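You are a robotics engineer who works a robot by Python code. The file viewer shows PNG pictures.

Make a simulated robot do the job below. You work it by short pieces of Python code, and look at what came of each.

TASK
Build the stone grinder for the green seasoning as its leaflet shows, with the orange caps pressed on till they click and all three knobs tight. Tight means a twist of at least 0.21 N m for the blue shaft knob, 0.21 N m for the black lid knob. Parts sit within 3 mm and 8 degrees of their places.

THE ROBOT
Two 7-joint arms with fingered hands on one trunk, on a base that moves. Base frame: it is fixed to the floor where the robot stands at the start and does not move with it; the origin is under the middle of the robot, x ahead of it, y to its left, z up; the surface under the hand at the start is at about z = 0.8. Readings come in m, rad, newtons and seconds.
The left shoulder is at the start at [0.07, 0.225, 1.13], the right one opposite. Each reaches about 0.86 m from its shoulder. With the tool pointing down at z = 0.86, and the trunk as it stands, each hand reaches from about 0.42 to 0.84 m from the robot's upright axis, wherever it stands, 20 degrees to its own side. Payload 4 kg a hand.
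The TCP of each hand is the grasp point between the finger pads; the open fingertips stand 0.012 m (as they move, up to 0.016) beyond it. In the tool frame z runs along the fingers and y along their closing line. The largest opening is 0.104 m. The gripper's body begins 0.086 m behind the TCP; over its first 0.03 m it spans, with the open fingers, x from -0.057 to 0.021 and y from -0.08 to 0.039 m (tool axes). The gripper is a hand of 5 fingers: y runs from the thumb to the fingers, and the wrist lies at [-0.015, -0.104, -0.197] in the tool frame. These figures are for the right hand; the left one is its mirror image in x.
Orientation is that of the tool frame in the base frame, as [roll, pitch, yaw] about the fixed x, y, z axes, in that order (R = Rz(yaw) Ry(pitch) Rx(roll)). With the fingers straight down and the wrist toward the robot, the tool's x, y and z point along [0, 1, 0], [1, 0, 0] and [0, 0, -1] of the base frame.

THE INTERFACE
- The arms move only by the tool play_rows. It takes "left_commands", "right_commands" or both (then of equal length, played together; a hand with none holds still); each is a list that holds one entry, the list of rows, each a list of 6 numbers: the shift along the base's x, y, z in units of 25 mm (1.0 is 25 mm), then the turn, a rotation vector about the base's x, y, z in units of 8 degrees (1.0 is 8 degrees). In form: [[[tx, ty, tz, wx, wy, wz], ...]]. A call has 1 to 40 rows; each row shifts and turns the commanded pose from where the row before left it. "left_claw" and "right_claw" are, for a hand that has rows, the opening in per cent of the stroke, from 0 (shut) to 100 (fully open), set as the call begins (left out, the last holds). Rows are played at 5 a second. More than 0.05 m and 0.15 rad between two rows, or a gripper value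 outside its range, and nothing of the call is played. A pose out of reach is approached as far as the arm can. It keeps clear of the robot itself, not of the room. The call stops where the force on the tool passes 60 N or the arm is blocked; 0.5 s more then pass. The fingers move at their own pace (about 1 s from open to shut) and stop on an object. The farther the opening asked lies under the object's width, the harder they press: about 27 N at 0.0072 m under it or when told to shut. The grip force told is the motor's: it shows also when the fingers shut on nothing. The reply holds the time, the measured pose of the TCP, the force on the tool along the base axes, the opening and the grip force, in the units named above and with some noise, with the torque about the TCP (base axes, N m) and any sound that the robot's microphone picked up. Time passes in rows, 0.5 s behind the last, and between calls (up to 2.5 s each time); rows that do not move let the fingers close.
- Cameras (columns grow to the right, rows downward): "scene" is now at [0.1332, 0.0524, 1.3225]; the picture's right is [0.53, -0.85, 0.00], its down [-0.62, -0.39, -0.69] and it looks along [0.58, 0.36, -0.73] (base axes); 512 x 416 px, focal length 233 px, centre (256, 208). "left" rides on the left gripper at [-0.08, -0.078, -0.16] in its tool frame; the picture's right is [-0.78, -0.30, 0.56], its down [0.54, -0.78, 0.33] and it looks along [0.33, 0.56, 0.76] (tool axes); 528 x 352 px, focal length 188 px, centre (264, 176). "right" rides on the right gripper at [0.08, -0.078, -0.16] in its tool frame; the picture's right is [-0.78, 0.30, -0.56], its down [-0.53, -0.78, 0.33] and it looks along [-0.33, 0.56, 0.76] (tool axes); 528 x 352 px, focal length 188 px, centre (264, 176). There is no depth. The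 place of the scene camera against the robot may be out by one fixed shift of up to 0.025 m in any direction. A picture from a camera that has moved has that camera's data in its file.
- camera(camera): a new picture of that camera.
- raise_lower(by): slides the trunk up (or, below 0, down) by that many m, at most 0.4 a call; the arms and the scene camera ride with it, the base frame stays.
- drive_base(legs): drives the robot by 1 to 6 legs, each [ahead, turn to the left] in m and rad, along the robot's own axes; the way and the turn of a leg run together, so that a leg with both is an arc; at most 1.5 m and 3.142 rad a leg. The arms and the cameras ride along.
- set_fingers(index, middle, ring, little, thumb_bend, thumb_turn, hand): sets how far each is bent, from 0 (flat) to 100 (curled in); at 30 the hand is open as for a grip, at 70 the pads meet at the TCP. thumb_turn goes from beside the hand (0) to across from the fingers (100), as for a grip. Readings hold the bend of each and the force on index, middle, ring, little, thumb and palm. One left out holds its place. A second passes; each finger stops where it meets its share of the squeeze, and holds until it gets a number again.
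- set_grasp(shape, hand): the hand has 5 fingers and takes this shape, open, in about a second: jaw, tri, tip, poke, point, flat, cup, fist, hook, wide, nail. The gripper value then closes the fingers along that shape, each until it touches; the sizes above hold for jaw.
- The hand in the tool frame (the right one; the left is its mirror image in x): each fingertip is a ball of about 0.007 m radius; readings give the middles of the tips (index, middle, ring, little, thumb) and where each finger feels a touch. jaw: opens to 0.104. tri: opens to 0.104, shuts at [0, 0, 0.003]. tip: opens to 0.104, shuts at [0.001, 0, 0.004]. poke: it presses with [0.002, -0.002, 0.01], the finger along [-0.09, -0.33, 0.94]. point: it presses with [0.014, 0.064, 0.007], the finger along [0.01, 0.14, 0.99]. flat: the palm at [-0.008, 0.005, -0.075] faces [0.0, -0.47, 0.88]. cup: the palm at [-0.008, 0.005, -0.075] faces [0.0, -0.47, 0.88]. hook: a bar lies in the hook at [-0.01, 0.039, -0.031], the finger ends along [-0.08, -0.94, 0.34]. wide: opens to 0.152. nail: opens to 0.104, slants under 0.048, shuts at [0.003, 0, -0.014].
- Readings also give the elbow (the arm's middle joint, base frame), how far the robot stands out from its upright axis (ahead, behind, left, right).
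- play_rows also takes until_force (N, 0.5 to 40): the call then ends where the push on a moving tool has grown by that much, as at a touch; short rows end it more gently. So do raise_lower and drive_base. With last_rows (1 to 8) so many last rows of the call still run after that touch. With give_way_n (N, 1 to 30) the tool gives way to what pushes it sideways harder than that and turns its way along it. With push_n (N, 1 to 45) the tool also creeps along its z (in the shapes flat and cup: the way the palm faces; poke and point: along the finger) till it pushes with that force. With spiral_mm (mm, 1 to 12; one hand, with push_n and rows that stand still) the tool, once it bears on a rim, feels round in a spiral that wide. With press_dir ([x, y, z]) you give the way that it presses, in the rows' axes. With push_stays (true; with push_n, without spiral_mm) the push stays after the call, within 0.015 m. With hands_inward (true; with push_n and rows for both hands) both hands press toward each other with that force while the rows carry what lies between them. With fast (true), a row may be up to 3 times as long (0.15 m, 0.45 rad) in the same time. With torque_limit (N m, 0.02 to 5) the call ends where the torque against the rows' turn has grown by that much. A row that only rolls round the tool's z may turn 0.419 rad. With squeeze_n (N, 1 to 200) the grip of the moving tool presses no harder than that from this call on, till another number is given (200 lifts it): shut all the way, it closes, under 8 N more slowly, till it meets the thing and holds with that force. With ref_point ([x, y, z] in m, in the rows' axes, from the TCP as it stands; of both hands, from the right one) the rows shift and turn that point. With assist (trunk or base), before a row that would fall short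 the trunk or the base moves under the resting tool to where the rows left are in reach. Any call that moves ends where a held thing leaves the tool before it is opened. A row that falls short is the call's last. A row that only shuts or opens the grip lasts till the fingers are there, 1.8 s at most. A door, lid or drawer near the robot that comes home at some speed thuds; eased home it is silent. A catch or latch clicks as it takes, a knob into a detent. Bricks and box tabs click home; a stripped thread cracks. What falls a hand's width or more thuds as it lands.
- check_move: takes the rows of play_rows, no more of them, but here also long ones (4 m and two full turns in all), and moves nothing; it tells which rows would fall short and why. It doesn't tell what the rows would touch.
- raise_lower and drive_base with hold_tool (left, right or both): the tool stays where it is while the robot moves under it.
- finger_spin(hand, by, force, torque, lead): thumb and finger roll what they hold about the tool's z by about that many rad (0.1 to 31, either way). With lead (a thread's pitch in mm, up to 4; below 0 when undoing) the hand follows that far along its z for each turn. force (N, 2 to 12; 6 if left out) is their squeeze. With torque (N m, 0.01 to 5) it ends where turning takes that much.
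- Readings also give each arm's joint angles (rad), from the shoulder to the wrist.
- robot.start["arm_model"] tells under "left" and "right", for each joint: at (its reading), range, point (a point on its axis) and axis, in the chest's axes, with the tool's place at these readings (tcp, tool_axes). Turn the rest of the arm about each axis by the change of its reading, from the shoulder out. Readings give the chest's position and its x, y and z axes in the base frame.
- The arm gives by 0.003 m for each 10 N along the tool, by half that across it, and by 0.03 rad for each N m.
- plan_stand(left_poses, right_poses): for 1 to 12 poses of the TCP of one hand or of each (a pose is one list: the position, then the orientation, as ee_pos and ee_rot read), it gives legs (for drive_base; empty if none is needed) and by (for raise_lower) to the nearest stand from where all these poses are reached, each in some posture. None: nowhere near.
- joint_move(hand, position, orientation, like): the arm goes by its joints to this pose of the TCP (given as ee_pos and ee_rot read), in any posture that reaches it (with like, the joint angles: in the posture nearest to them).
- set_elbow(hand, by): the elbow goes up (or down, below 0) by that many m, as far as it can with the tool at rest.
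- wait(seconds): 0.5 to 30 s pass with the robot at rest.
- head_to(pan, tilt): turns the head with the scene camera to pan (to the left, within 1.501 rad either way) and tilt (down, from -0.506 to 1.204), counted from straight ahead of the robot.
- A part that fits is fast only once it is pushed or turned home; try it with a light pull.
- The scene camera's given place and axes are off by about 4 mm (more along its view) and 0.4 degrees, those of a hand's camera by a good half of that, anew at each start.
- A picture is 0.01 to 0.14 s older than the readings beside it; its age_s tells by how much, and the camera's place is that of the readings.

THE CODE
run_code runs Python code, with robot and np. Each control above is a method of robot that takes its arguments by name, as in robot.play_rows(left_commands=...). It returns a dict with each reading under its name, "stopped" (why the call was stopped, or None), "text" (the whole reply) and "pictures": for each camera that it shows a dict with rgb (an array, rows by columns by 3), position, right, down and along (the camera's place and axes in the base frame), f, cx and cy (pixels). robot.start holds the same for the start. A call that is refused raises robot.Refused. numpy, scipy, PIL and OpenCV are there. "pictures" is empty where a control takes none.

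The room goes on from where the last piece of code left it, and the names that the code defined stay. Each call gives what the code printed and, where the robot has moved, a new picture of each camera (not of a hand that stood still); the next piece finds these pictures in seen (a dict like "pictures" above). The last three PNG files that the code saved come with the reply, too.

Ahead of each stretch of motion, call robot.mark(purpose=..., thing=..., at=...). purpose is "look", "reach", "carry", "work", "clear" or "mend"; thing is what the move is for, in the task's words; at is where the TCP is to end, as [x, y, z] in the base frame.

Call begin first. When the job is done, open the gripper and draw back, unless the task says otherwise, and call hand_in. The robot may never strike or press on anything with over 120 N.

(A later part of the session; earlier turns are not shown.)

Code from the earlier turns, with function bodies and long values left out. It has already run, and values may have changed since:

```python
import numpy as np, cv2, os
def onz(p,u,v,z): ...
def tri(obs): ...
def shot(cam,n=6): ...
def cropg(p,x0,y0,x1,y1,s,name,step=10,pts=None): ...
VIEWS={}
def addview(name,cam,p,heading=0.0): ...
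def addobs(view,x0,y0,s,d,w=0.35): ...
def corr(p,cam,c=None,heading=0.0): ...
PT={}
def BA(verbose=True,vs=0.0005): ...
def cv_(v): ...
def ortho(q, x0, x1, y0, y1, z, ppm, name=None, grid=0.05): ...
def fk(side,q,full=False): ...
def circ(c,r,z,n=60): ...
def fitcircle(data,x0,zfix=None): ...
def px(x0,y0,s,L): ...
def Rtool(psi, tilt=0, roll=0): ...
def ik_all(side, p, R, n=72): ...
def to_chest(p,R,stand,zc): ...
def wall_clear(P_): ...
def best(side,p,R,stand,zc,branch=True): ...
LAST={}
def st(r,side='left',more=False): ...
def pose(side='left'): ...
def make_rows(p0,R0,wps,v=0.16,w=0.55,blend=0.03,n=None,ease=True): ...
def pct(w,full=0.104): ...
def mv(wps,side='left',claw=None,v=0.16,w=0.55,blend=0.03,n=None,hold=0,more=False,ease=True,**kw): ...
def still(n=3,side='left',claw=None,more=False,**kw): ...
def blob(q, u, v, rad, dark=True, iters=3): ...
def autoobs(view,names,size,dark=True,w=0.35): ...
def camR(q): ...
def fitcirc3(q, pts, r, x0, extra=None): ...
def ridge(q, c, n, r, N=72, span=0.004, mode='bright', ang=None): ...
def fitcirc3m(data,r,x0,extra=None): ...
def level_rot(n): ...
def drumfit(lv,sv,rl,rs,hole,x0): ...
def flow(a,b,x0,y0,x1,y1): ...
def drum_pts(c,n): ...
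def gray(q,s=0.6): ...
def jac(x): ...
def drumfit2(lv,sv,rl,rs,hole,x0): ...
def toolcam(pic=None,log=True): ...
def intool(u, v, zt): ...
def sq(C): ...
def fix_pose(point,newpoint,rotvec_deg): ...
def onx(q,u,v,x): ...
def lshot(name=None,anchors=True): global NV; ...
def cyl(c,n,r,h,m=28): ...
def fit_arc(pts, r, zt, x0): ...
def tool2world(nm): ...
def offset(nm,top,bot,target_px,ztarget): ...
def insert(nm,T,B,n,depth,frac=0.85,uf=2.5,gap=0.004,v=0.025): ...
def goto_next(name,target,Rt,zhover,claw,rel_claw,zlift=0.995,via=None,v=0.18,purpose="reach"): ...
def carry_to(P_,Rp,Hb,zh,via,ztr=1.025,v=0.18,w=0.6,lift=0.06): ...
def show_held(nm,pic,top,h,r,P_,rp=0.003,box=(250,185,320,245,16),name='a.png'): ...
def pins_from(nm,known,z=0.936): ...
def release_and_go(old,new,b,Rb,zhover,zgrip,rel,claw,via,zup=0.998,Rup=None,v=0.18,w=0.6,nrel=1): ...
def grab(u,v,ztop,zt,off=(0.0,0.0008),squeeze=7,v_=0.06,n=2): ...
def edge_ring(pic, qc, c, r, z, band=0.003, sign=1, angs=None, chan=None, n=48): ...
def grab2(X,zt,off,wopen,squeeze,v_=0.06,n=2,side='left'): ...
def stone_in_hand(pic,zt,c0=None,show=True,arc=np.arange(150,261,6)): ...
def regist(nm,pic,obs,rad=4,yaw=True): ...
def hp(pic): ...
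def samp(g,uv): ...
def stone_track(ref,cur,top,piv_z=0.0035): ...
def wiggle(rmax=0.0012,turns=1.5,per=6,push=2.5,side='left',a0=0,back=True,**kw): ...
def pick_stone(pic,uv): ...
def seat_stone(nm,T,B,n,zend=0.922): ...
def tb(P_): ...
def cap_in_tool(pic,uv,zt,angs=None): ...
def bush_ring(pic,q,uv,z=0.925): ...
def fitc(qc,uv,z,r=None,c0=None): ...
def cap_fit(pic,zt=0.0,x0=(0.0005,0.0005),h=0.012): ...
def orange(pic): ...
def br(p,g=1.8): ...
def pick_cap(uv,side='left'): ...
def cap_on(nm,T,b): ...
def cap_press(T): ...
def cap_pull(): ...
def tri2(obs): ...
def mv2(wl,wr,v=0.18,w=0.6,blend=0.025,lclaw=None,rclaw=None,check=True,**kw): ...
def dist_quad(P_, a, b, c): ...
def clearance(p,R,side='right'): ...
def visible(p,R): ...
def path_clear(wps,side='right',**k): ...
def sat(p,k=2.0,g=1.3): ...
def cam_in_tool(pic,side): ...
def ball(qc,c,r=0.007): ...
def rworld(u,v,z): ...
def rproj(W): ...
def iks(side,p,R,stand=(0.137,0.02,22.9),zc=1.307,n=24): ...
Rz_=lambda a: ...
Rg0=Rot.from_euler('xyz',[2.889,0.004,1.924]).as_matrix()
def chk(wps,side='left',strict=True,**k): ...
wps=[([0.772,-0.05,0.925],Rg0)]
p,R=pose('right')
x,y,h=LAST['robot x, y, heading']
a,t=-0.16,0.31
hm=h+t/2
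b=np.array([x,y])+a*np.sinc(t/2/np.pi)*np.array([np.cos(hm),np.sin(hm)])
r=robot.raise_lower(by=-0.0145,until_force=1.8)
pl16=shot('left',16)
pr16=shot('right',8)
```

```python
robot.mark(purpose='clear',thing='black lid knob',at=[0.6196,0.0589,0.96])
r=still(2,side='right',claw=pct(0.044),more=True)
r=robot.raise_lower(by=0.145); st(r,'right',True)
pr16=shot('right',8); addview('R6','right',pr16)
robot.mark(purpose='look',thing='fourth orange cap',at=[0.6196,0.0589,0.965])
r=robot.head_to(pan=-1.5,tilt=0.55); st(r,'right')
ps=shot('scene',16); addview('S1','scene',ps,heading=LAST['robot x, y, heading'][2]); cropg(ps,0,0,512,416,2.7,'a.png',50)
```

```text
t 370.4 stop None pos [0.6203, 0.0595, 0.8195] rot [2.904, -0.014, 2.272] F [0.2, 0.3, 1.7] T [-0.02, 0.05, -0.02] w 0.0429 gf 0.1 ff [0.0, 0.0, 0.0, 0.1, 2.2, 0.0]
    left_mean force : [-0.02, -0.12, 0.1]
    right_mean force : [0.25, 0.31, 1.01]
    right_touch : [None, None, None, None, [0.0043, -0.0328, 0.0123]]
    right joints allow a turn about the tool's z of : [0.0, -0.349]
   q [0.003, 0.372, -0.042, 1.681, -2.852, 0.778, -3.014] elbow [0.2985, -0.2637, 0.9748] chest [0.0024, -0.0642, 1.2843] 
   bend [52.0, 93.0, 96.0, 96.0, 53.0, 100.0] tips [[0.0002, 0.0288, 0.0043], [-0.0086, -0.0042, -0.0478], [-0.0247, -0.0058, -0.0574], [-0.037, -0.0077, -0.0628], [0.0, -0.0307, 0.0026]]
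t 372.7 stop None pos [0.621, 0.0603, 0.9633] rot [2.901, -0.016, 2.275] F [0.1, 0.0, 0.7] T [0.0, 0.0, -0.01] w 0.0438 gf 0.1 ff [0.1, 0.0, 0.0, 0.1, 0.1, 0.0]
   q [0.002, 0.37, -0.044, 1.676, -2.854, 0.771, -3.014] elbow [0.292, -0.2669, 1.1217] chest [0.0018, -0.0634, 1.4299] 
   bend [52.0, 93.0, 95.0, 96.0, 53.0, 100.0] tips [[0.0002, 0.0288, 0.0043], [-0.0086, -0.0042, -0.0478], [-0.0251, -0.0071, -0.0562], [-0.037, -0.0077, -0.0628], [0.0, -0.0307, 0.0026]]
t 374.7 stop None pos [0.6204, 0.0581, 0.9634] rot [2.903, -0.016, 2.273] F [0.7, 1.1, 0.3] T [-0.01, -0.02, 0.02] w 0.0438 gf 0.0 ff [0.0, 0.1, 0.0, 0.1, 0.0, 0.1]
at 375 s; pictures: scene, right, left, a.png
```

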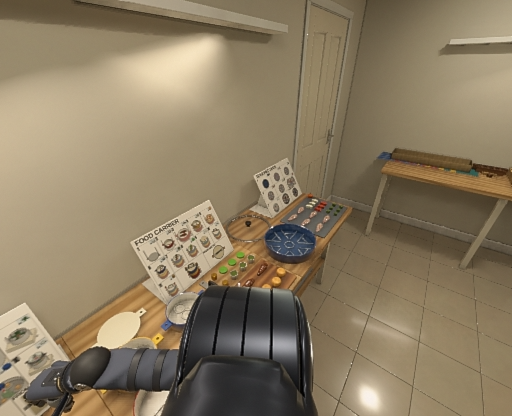

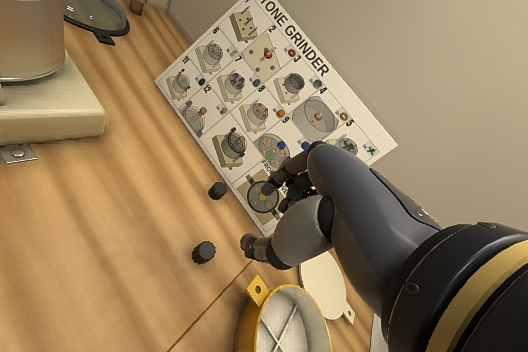

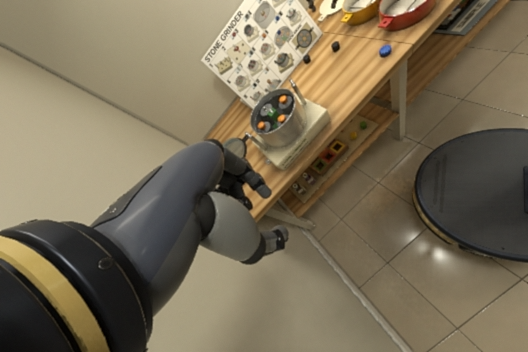

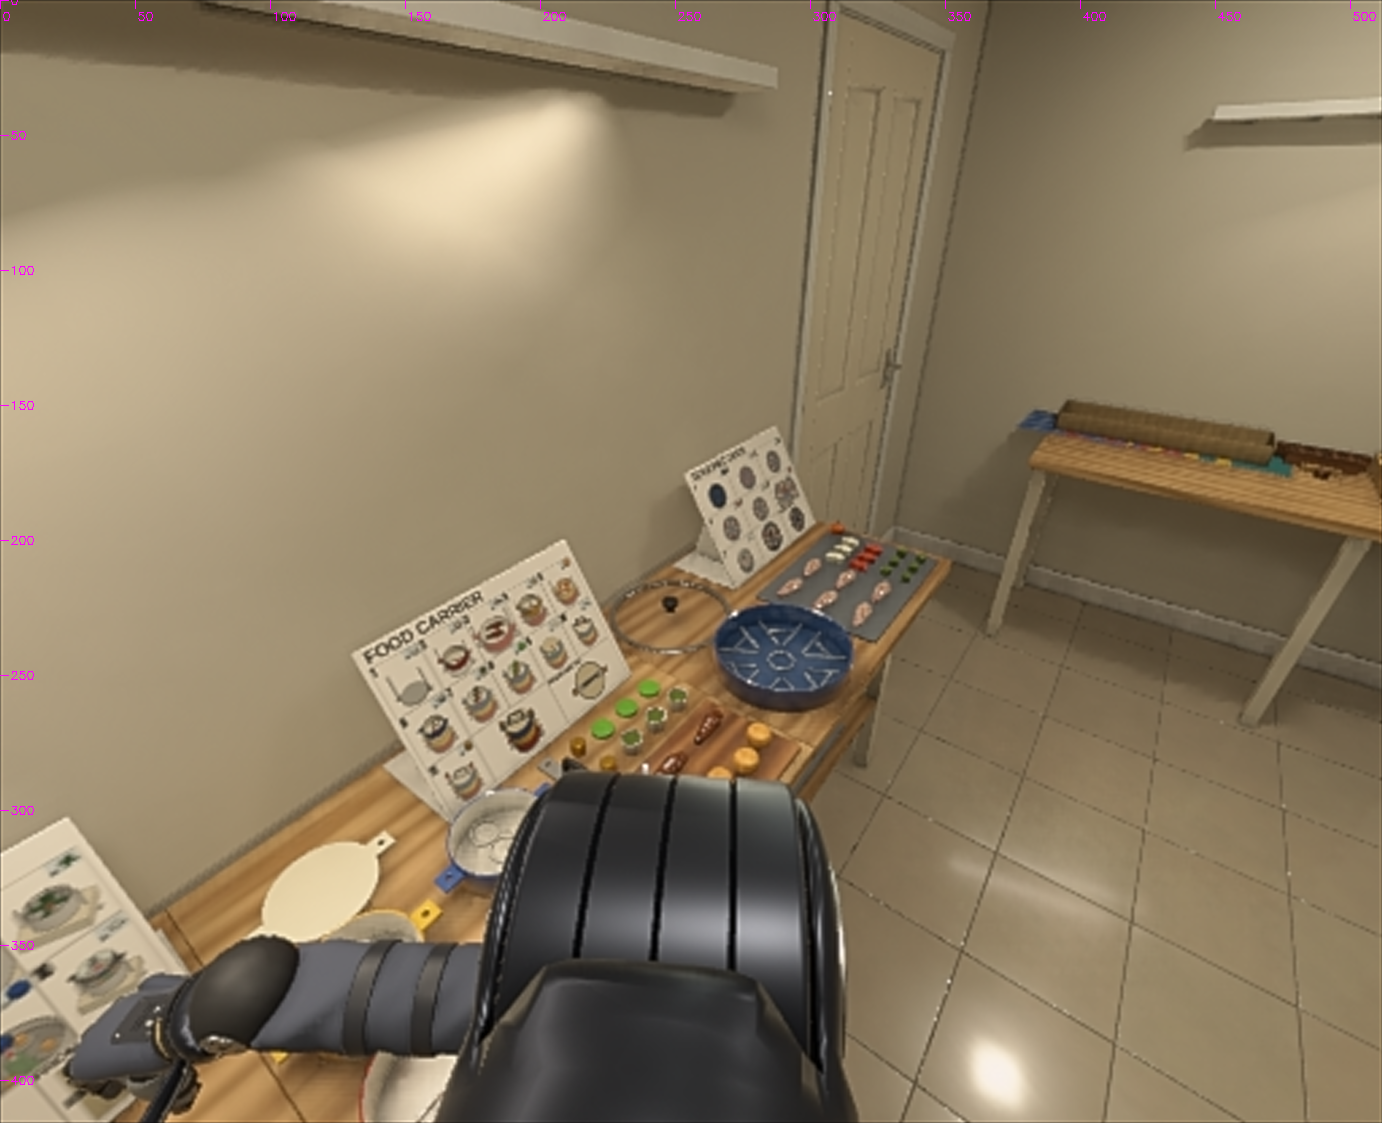

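```python
import inspect, time
print(list(VIEWS.keys()))
print({k:np.round(v,3).tolist() for k,v in PT.items()})
from PIL import Image
im=Image.fromarray(ps['rgb']).resize((1536,1248),Image.LANCZOS); im.save('/tmp/s1big.png')
```

```text
['s0', 'l0', 'r0', 's1', 's2', 'l1', 'r1', 'l2', 's3', 'l3', 'l4', 'l5', 'l6', 's4', 'l7', 'l8', 'l9', 'l10', 's7', 'l11', 's8', 'l12', 'l13', 'l14', 's9', 'l15', 's10', 'l16', 's11', 'l17', 's12', 'l18', 's13', 'l19', 's14', 'l20', 's15', 'l21', 's16', 'l22', 's17', 'l23', 'l24', 'l25', 'l26', 's18', 'l27', 'l29', 'l30', 'l31', 's20', 'r2', 'l32', 'l33', 'l34', 'l35', 'l36', 's21', 'l37', 'l38', 's22', 'L1', 'L2', 'L3', 'L4', 'L5', 'L6', 'L7', 'L8', 'L9', 'L10', 'L11', 'L12', 'L13', 'L14', 'L15', 'L16', 'L17', 'L18', 'L19', 'L20', 'L21', 'L22', 'L23', 'L24', 'L25', 'L26', 'L27', 'L28', 'L29', 'L30', 'L31', 'L32', 'L33', 'L34', 'L35', 'L36', 'L37', 'L38', 'L39', 'L40', 'L41', 'L42', 'L43', 'L44', 'L45', 'L46', 'L47', 'L48', 'L49', 'L50', 'R3', 'Lq', 'R4', 'R5', 'Lsh', 'R6', 'S1']
{'bk1': [0.695, 0.142, 0.825], 'blue': [0.44, 0.009, 0.817], 'bolt': [0.478, 0.26, 0.801], 'bush1': [0.541, 0.206, 0.834], 'bush2': [0.582, 0.101, 0.834], 'bush3': [0.53, 0.081, 0.834], 'bush4': [0.497, 0.064, 0.834], 'cap1': [0.594, 0.292, 0.812], 'cap2': [0.537, 0.14, 0.812], 'cap3': [0.434, 0.065, 0.812], 'crear': [0.828, -0.035, 0.812], 'lear': [0.655, -0.03, 0.844], 'lfBL': [0.687, 0.433, 0.803], 'lfBR': [0.754, 0.02, 0.803], 'lfTL': [0.834, 0.456, 1.064], 'lfTR': [0.899, 0.044, 1.064], 'pad1': [0.508, 0.352, 0.86], 'pad3': [0.409, 0.427, 0.86], 'pad4': [0.421, 0.34, 0.86], 'postL': [0.444, 0.49, 0.968], 'postLb': [0.443, 0.492, 0.856], 'postR': [0.473, 0.289, 0.968], 'postRb': [0.472, 0.289, 0.856], 'rear': [0.496, -0.045, 0.844], 'red': [0.428, 0.196, 0.805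], 'shaft': [0.458, 0.389, 0.955], 'shaftb': [0.457, 0.39, 0.856], 'st1': [0.639, 0.347, 0.832], 'st2': [0.621, 0.23, 0.832], 'st3': [0.639, 0.13, 0.832], 'st4': [0.655, 0.056, 0.832], 'yel': [0.425, 0.119, 0.805], 'dhole': [0.409, 0.633, 0.814], 'earR': [0.63, 0.544, 0.801], 'pad2': [0.495, 0.439, 0.86], 'spF': [0.85, 0.576, 0.849], 'spH': [0.799, 0.568, 0.856], 'spL': [0.791, 0.621, 0.849], 'spN': [0.747, 0.561, 0.849], 'spR': [0.806, 0.517, 0.849], 'bk2': [0.938, -0.067, 0.82], 'pF': [0.509, 0.397, 0.936], 'pL': [0.45, 0.441, 0.936], 'pN': [0.406, 0.382, 0.936], 'pR': [0.465, 0.338, 0.936]}
at 375 s; pictures: s1big.png
```

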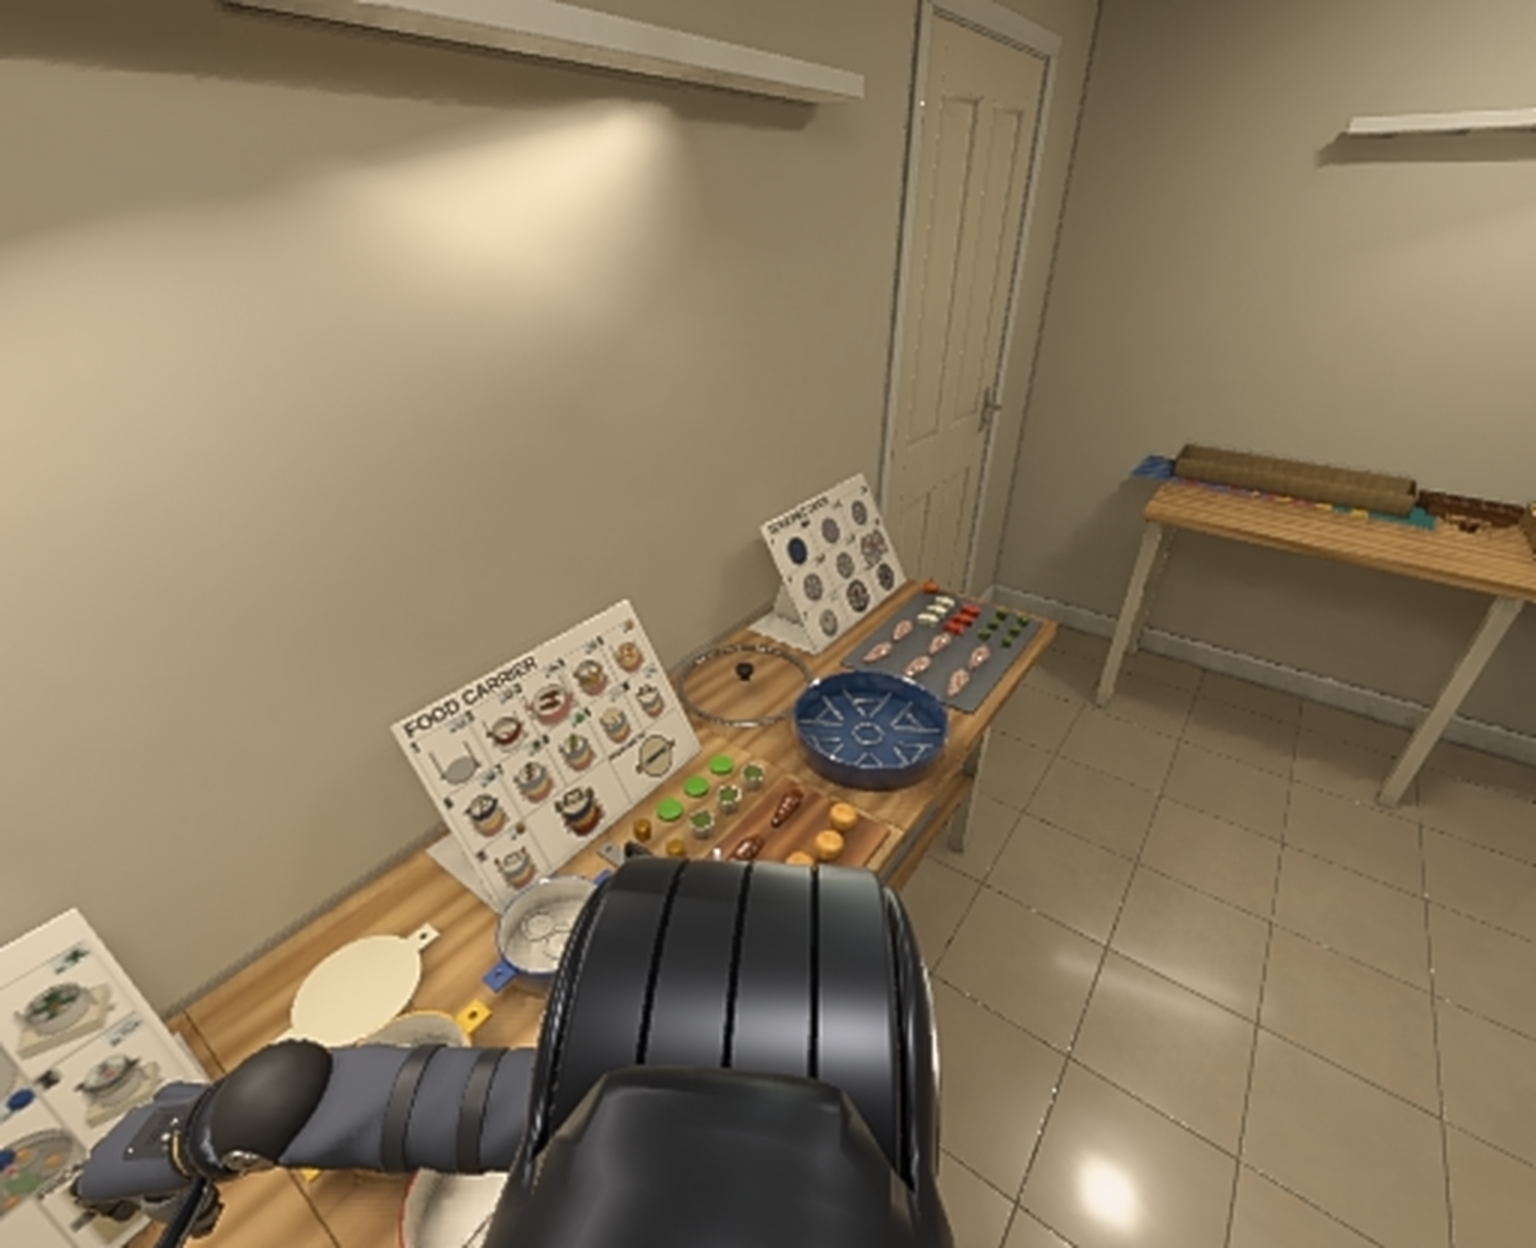

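```python
print(type(VIEWS['s0']), VIEWS['s0'].keys() if isinstance(VIEWS['s0'],dict) else '')
for nm in ['s0','l0','r0']:
    p=VIEWS[nm]
    print(nm,np.round(p['position'],3),np.round(p['along'],2))
    a=np.asarray(p['rgb']).astype(np.uint8)
    Image.fromarray(a).resize((a.shape[1]*3,a.shape[0]*3),Image.LANCZOS).save(f'/tmp/re_{nm}.png')
```

```text
<class 'dict'> dict_keys(['cam', 'p', 'heading', 'd'])
Traceback (most recent call last):
  File "code170", line 5, in <module>
    print(nm,np.round(p['position'],3),np.round(p['along'],2))
                      ~^^^^^^^^^^^^
KeyError: 'position'
at 375 s; pictures: none, as the robot has not moved
```

```python
for nm in ['s0','l0','r0']:
    p=VIEWS[nm]['p']
    print(nm,np.round(p['position'],3),np.round(p['along'],2))
    a=np.asarray(p['rgb']).astype(np.uint8)
    Image.fromarray(a).resize((a.shape[1]*3,a.shape[0]*3),Image.LANCZOS).save(f'/tmp/re_{nm}.png')
```

```text
s0 [0.133 0.052 1.322] [ 0.58  0.36 -0.73]
l0 [0.329 0.391 1.365] [ 0.56  0.33 -0.76]
r0 [0.473 0.084 1.3  ] [ 0.56 -0.34 -0.76]
at 375 s; pictures: re_s0.png, re_l0.png, re_r0.png
```

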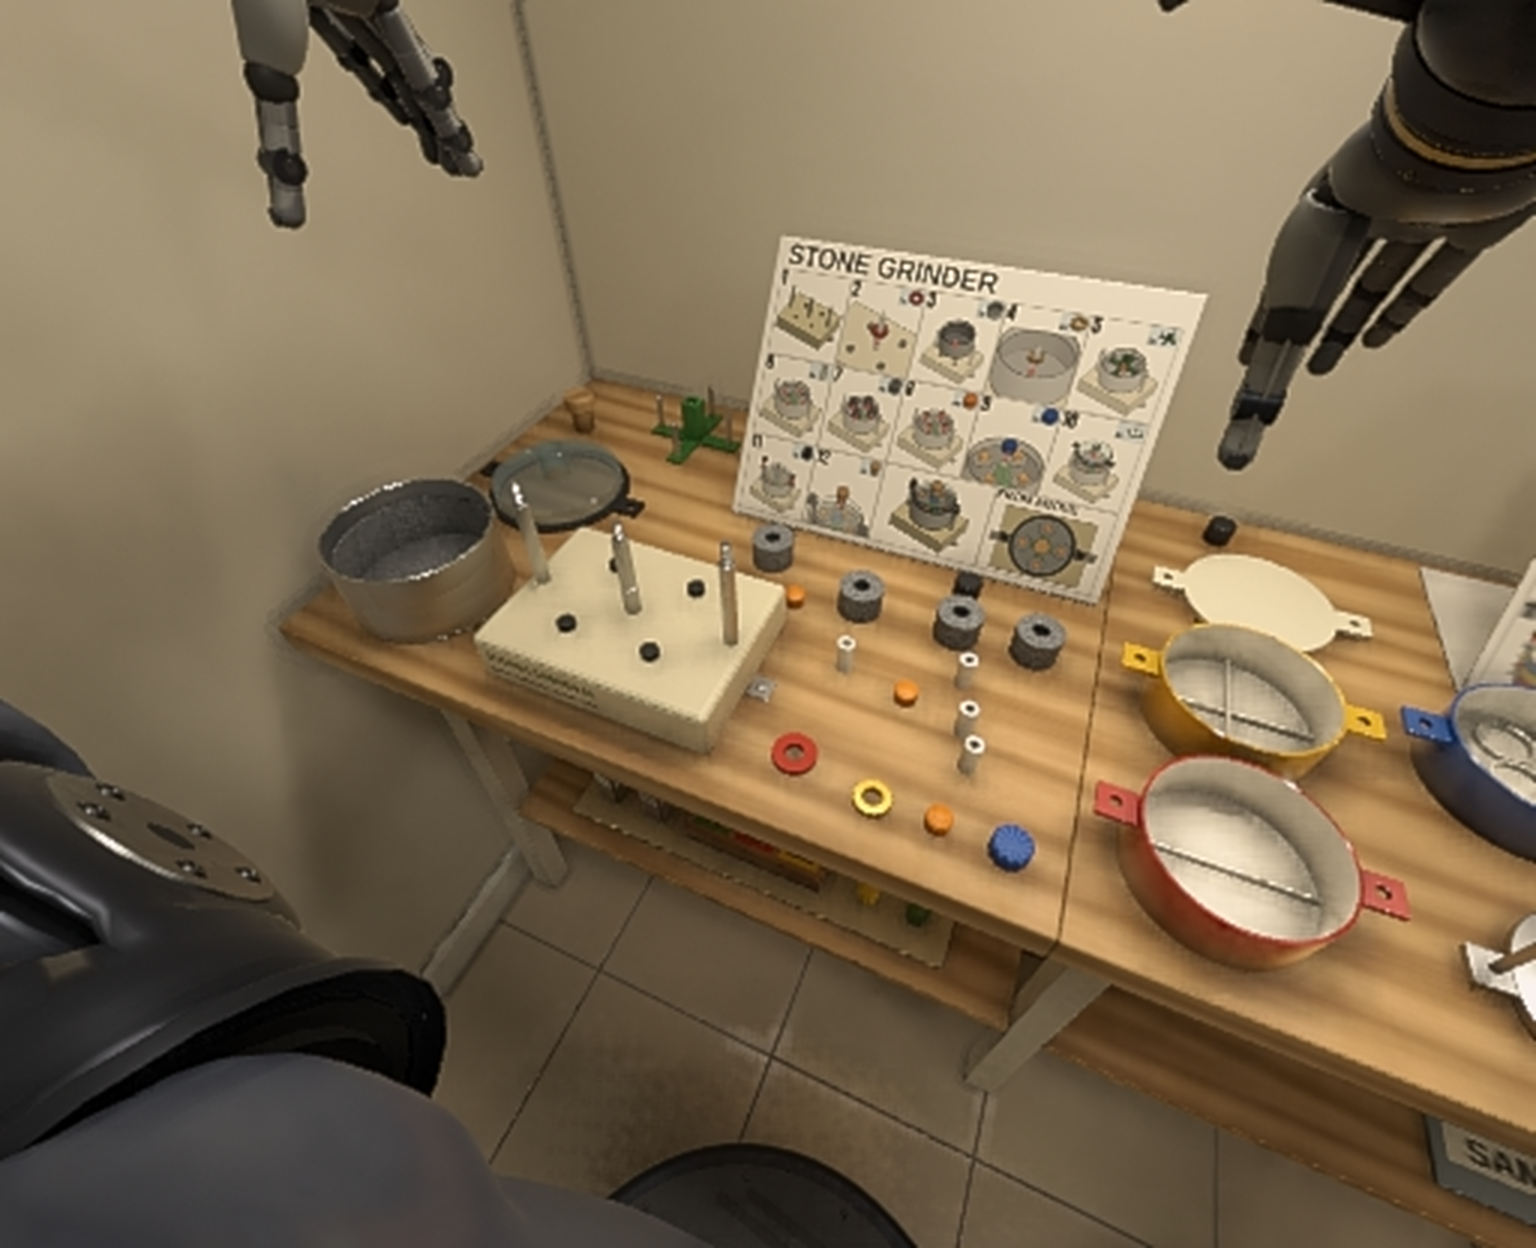

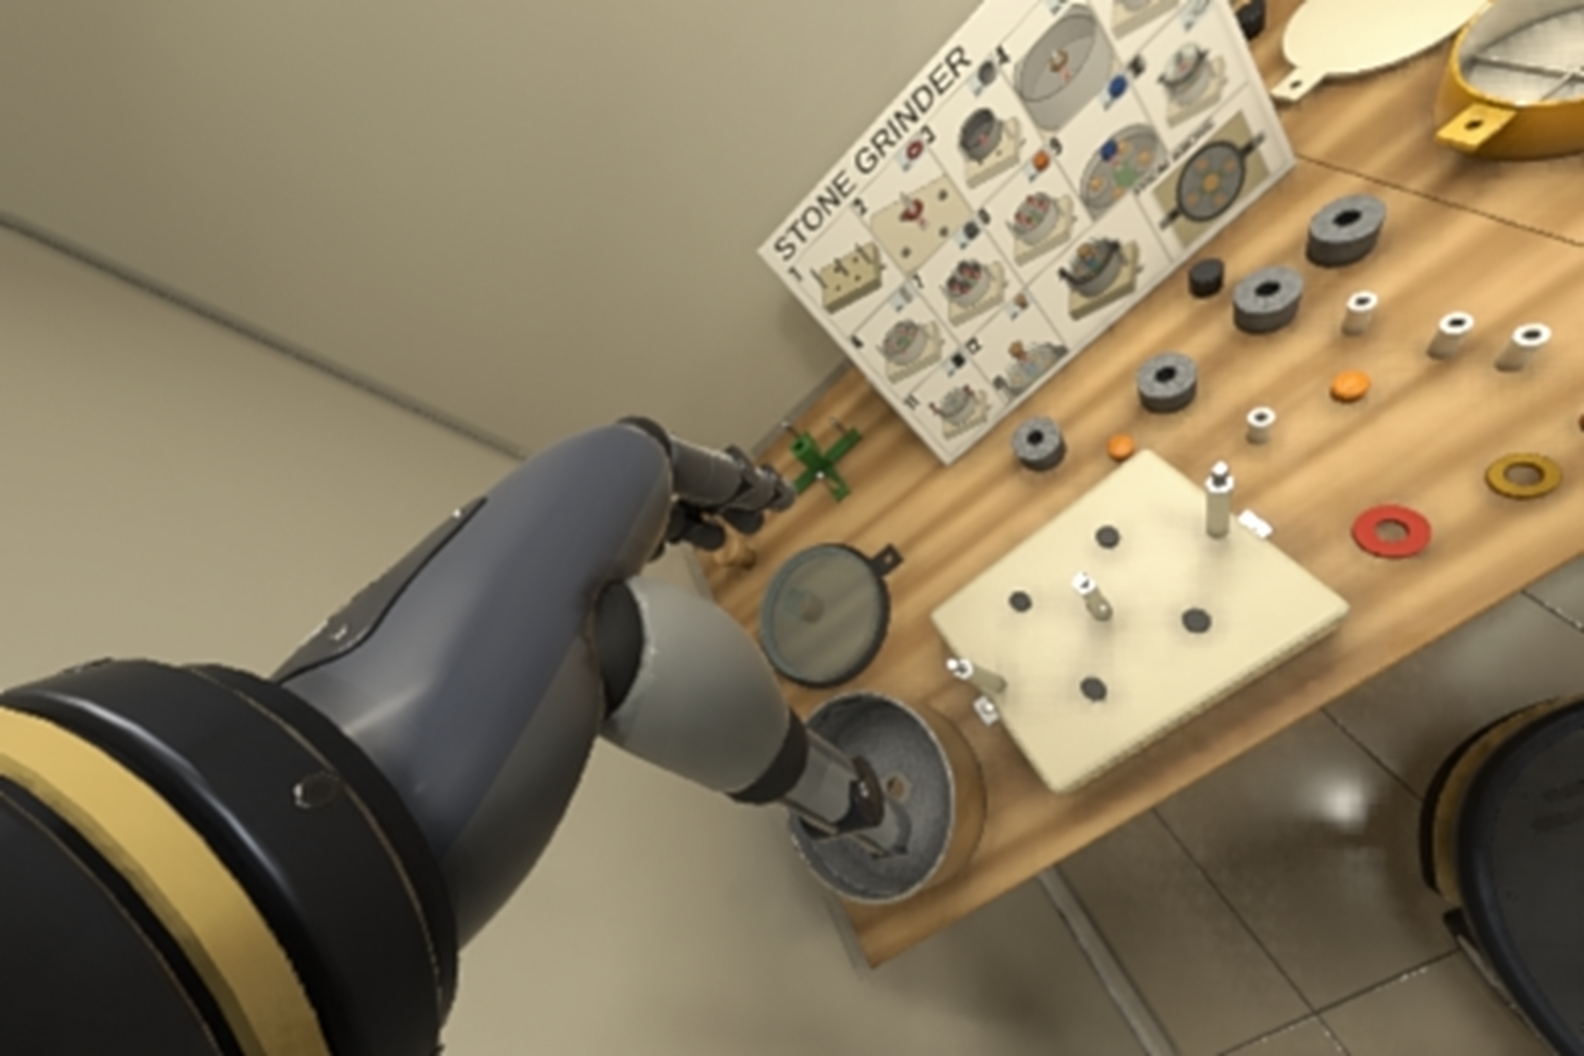

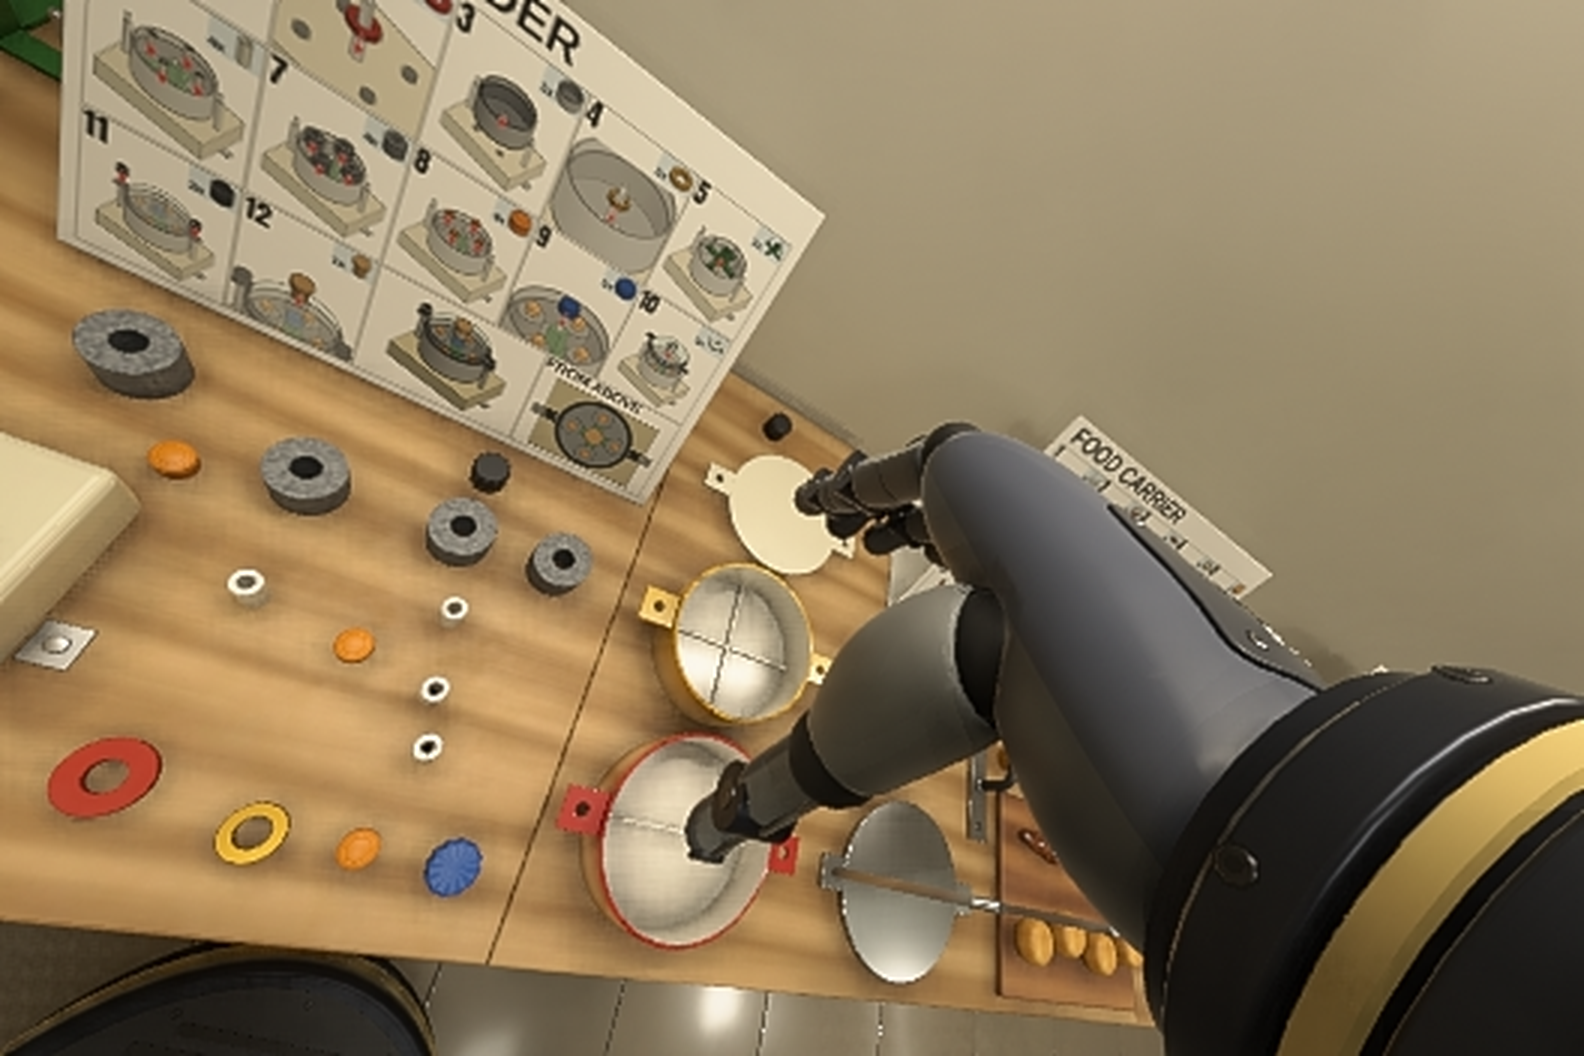

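```python
for nm in ['R3','Lq','R4','R5','Lsh','R6','S1','s20','s21','s22','r1','r2','L49','L50']:
    p=VIEWS[nm]['p']; print(nm,np.round(p['position'],3),np.round(p['along'],2))
for nm in ['R3','R4','R5']:
    p=VIEWS[nm]['p']
    a=np.asarray(p['rgb']).astype(np.uint8)
    Image.fromarray(a).resize((a.shape[1]*3,a.shape[0]*3),Image.LANCZOS).save(f'/tmp/re_{nm}.png')
```

```text
R3 [ 0.578 -0.285  1.407] [ 0.08 -0.64 -0.76]
Lq [0.316 0.368 1.214] [ 0.61 -0.22 -0.76]
R4 [ 0.745 -0.031  1.407] [ 0.33 -0.56 -0.76]
R5 [ 0.753 -0.192  1.024] [ 0.79  0.32 -0.52]
Lsh [-0.029  0.396  1.193] [ 0.6   0.24 -0.76]
R6 [0.484 0.048 1.101] [ 0.76  0.22 -0.61]
S1 [ 0.119 -0.111  1.65 ] [ 0.6  -0.6  -0.52]
s20 [0.263 0.06  1.452] [ 0.47  0.4  -0.78]
s21 [0.161 0.06  1.488] [ 0.48  0.4  -0.78]
s22 [0.16  0.059 1.488] [ 0.48  0.4  -0.78]
r1 [0.472 0.085 1.439] [ 0.56 -0.33 -0.76]
r2 [0.615 0.084 1.439] [ 0.56 -0.33 -0.76]
L49 [0.301 0.419 1.1  ] [ 0.53 -0.37 -0.77]
L50 [0.3   0.416 1.112] [ 0.53 -0.36 -0.76]
at 375 s; pictures: re_R3.png, re_R4.png, re_R5.png
```

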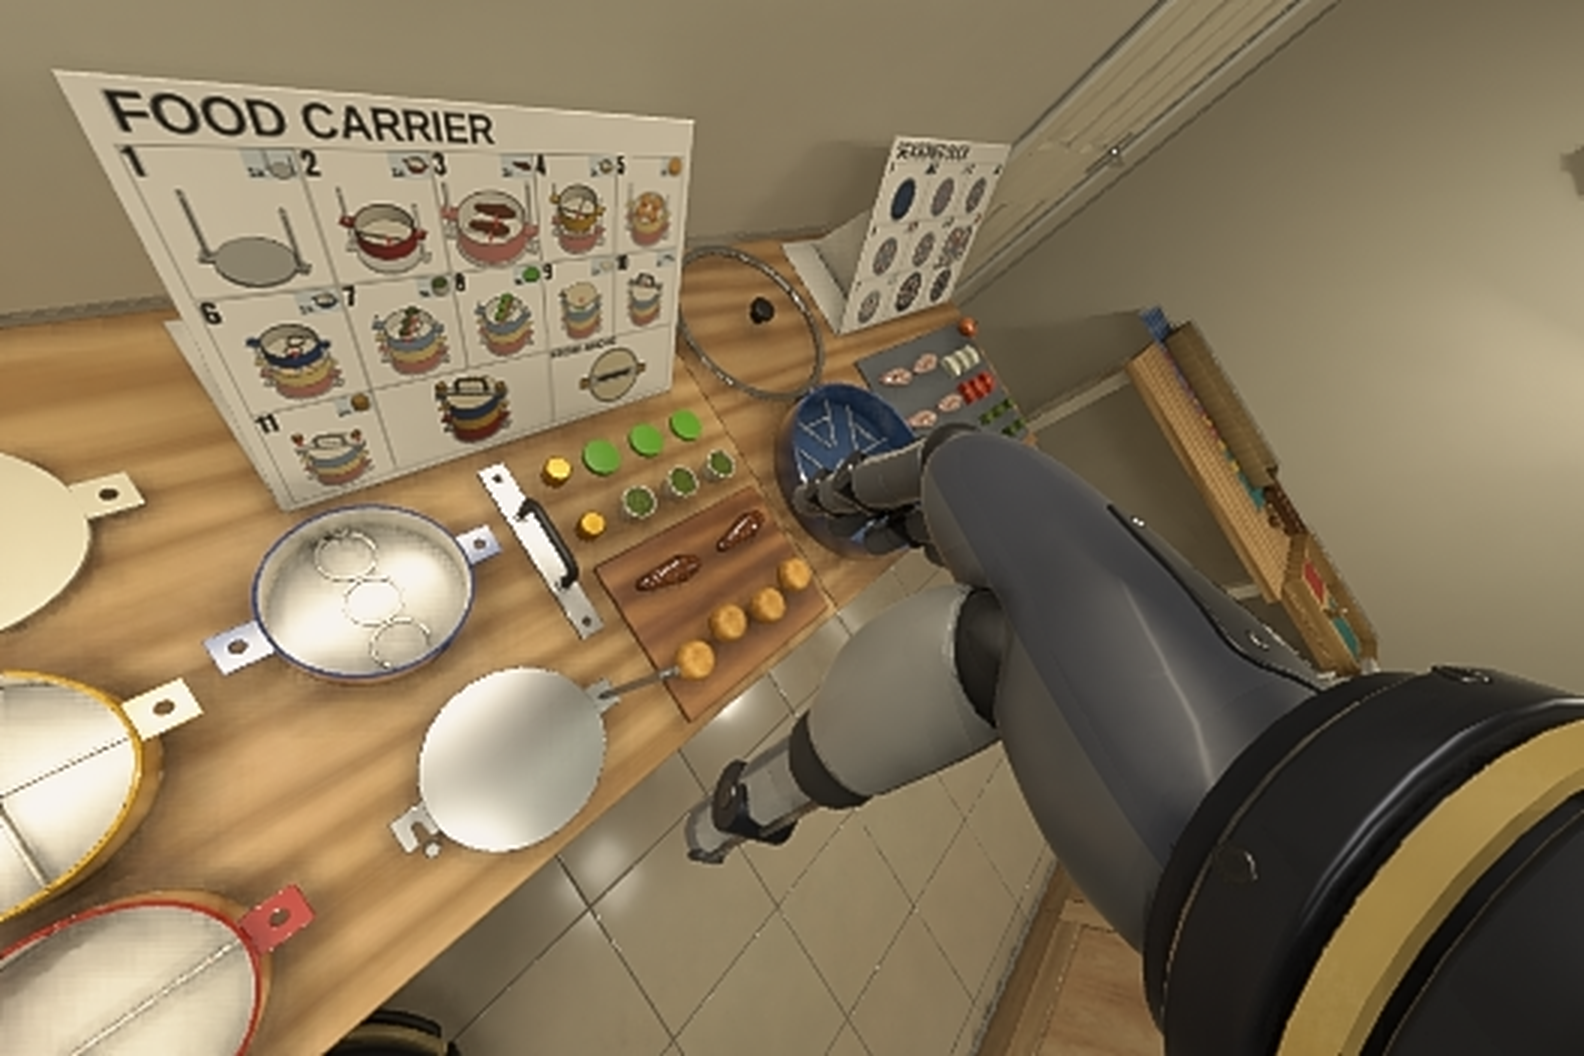

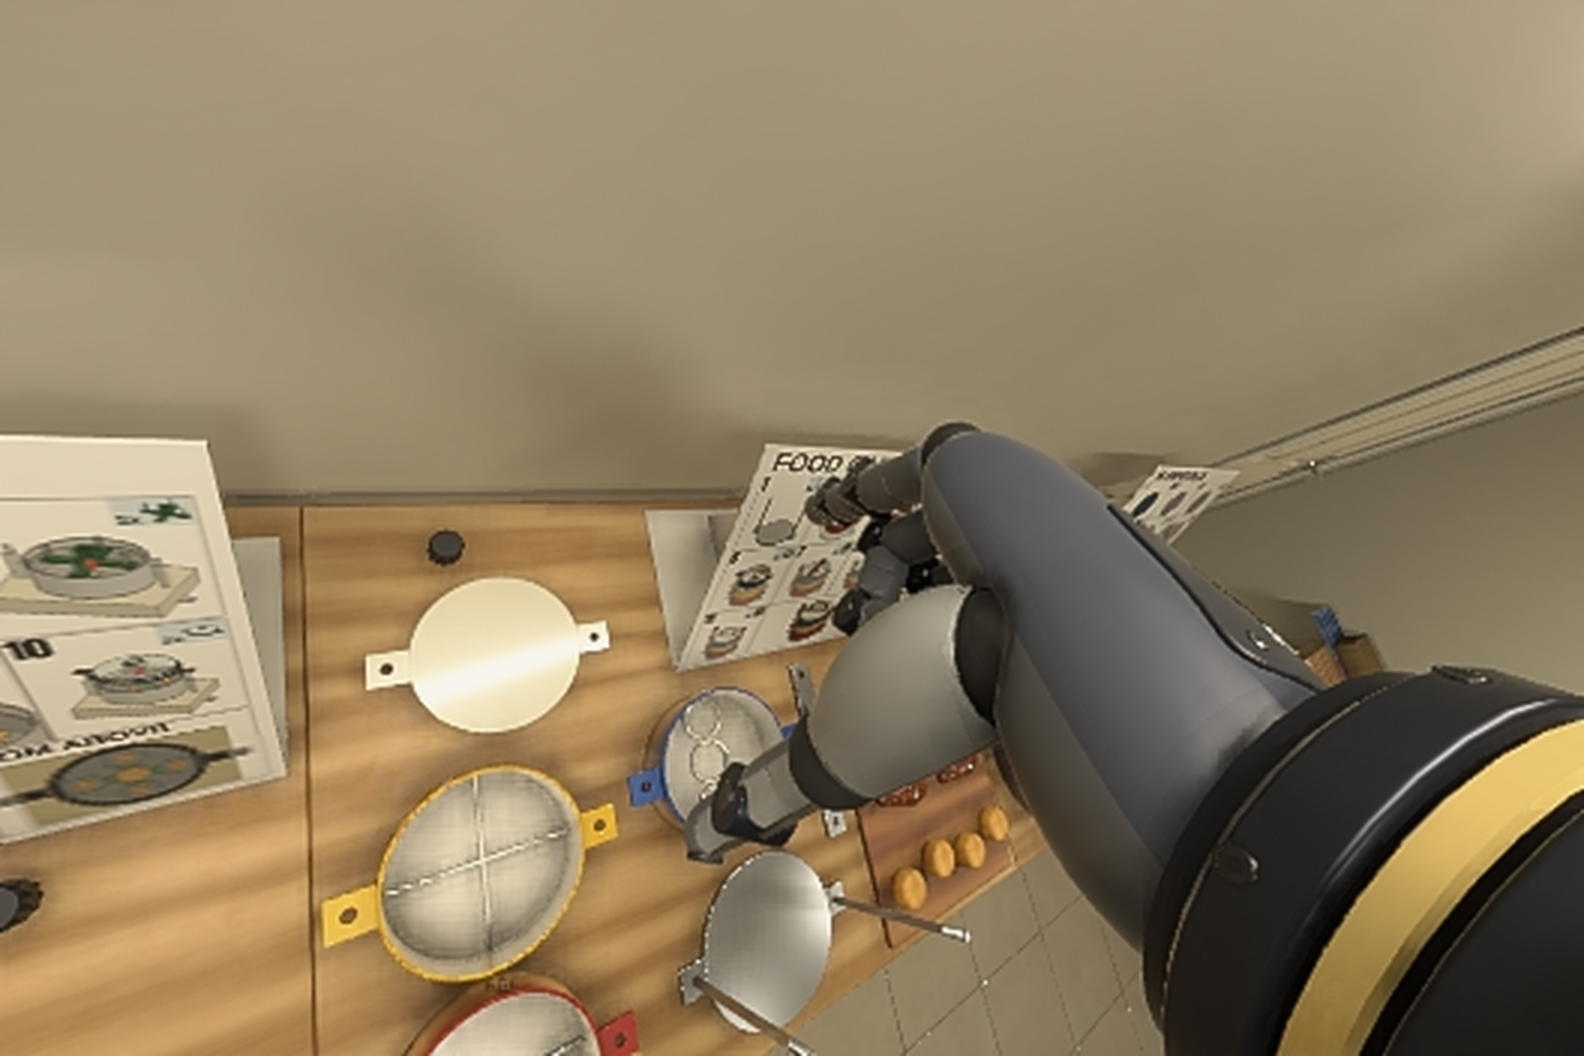

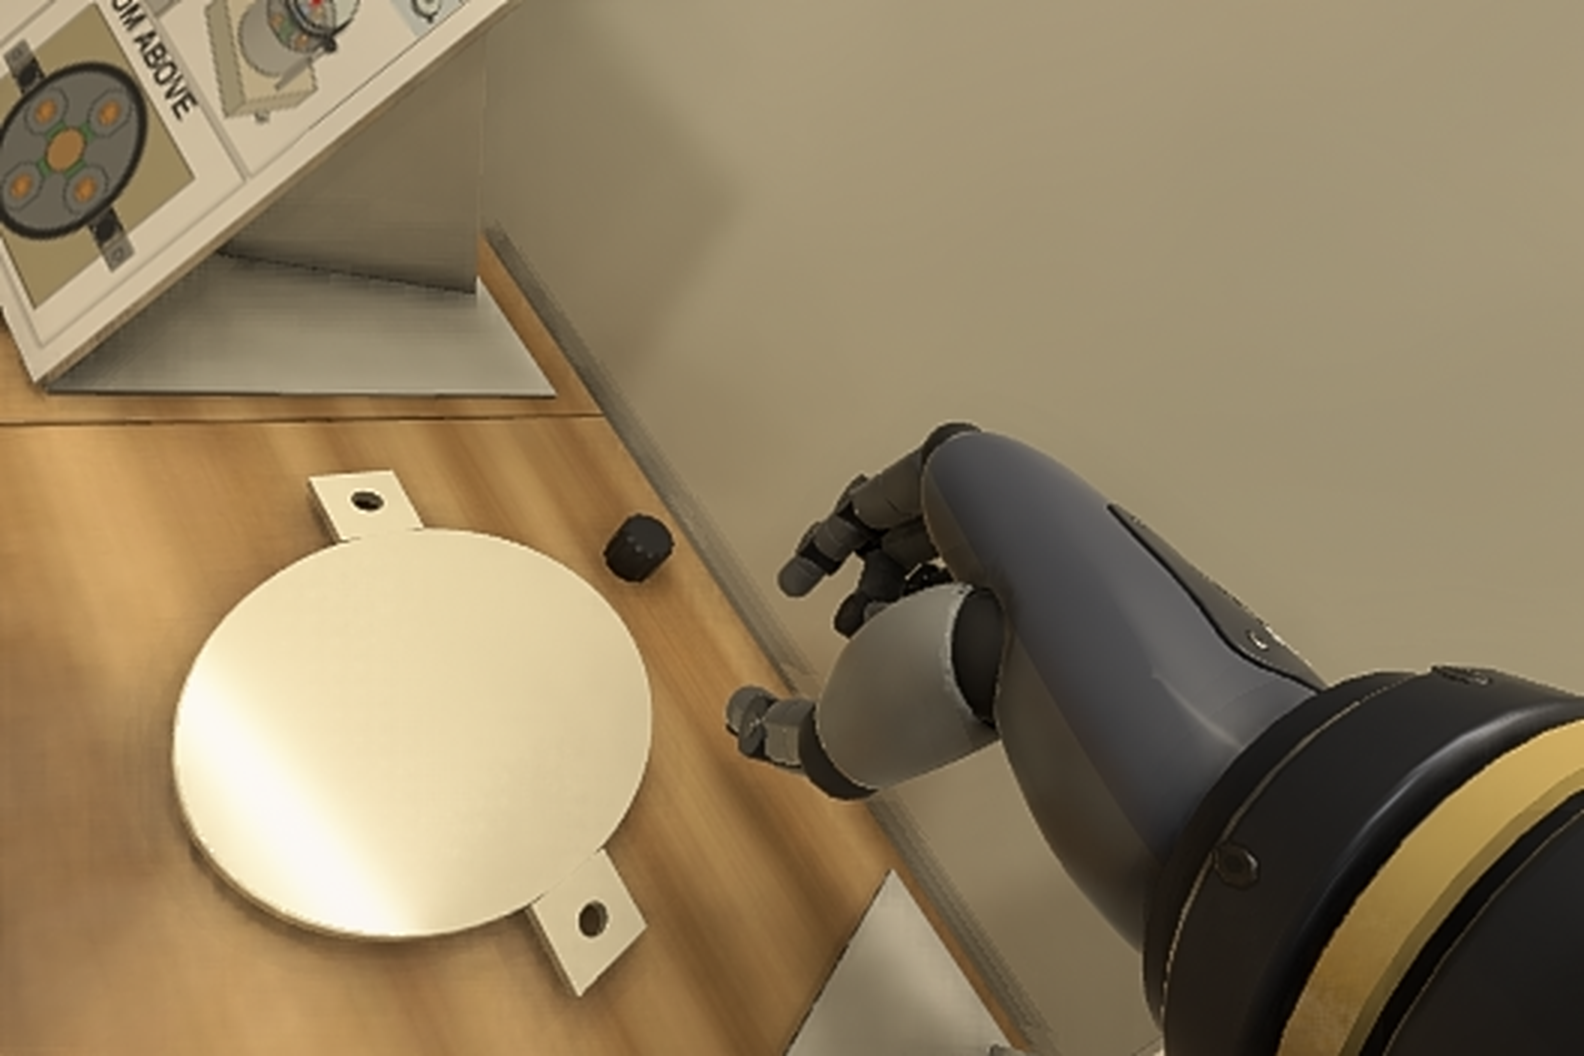

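```python
p=VIEWS['R4']['p']
cropg(p,120,290,230,352,12,'/tmp/z1.png',step=10)
p=VIEWS['r0']['p']
cropg(p,190,200,290,270,12,'/tmp/z2.png',step=10)
p=VIEWS['R3']['p']
cropg(p,0,220,130,352,8,'/tmp/z3.png',step=10)
print(onz(VIEWS['R4']['p'],166,329,0.81))
```

```text
[ 0.5733 -0.1254  0.81  ]
at 375 s; pictures: z1.png, z2.png, z3.png
```

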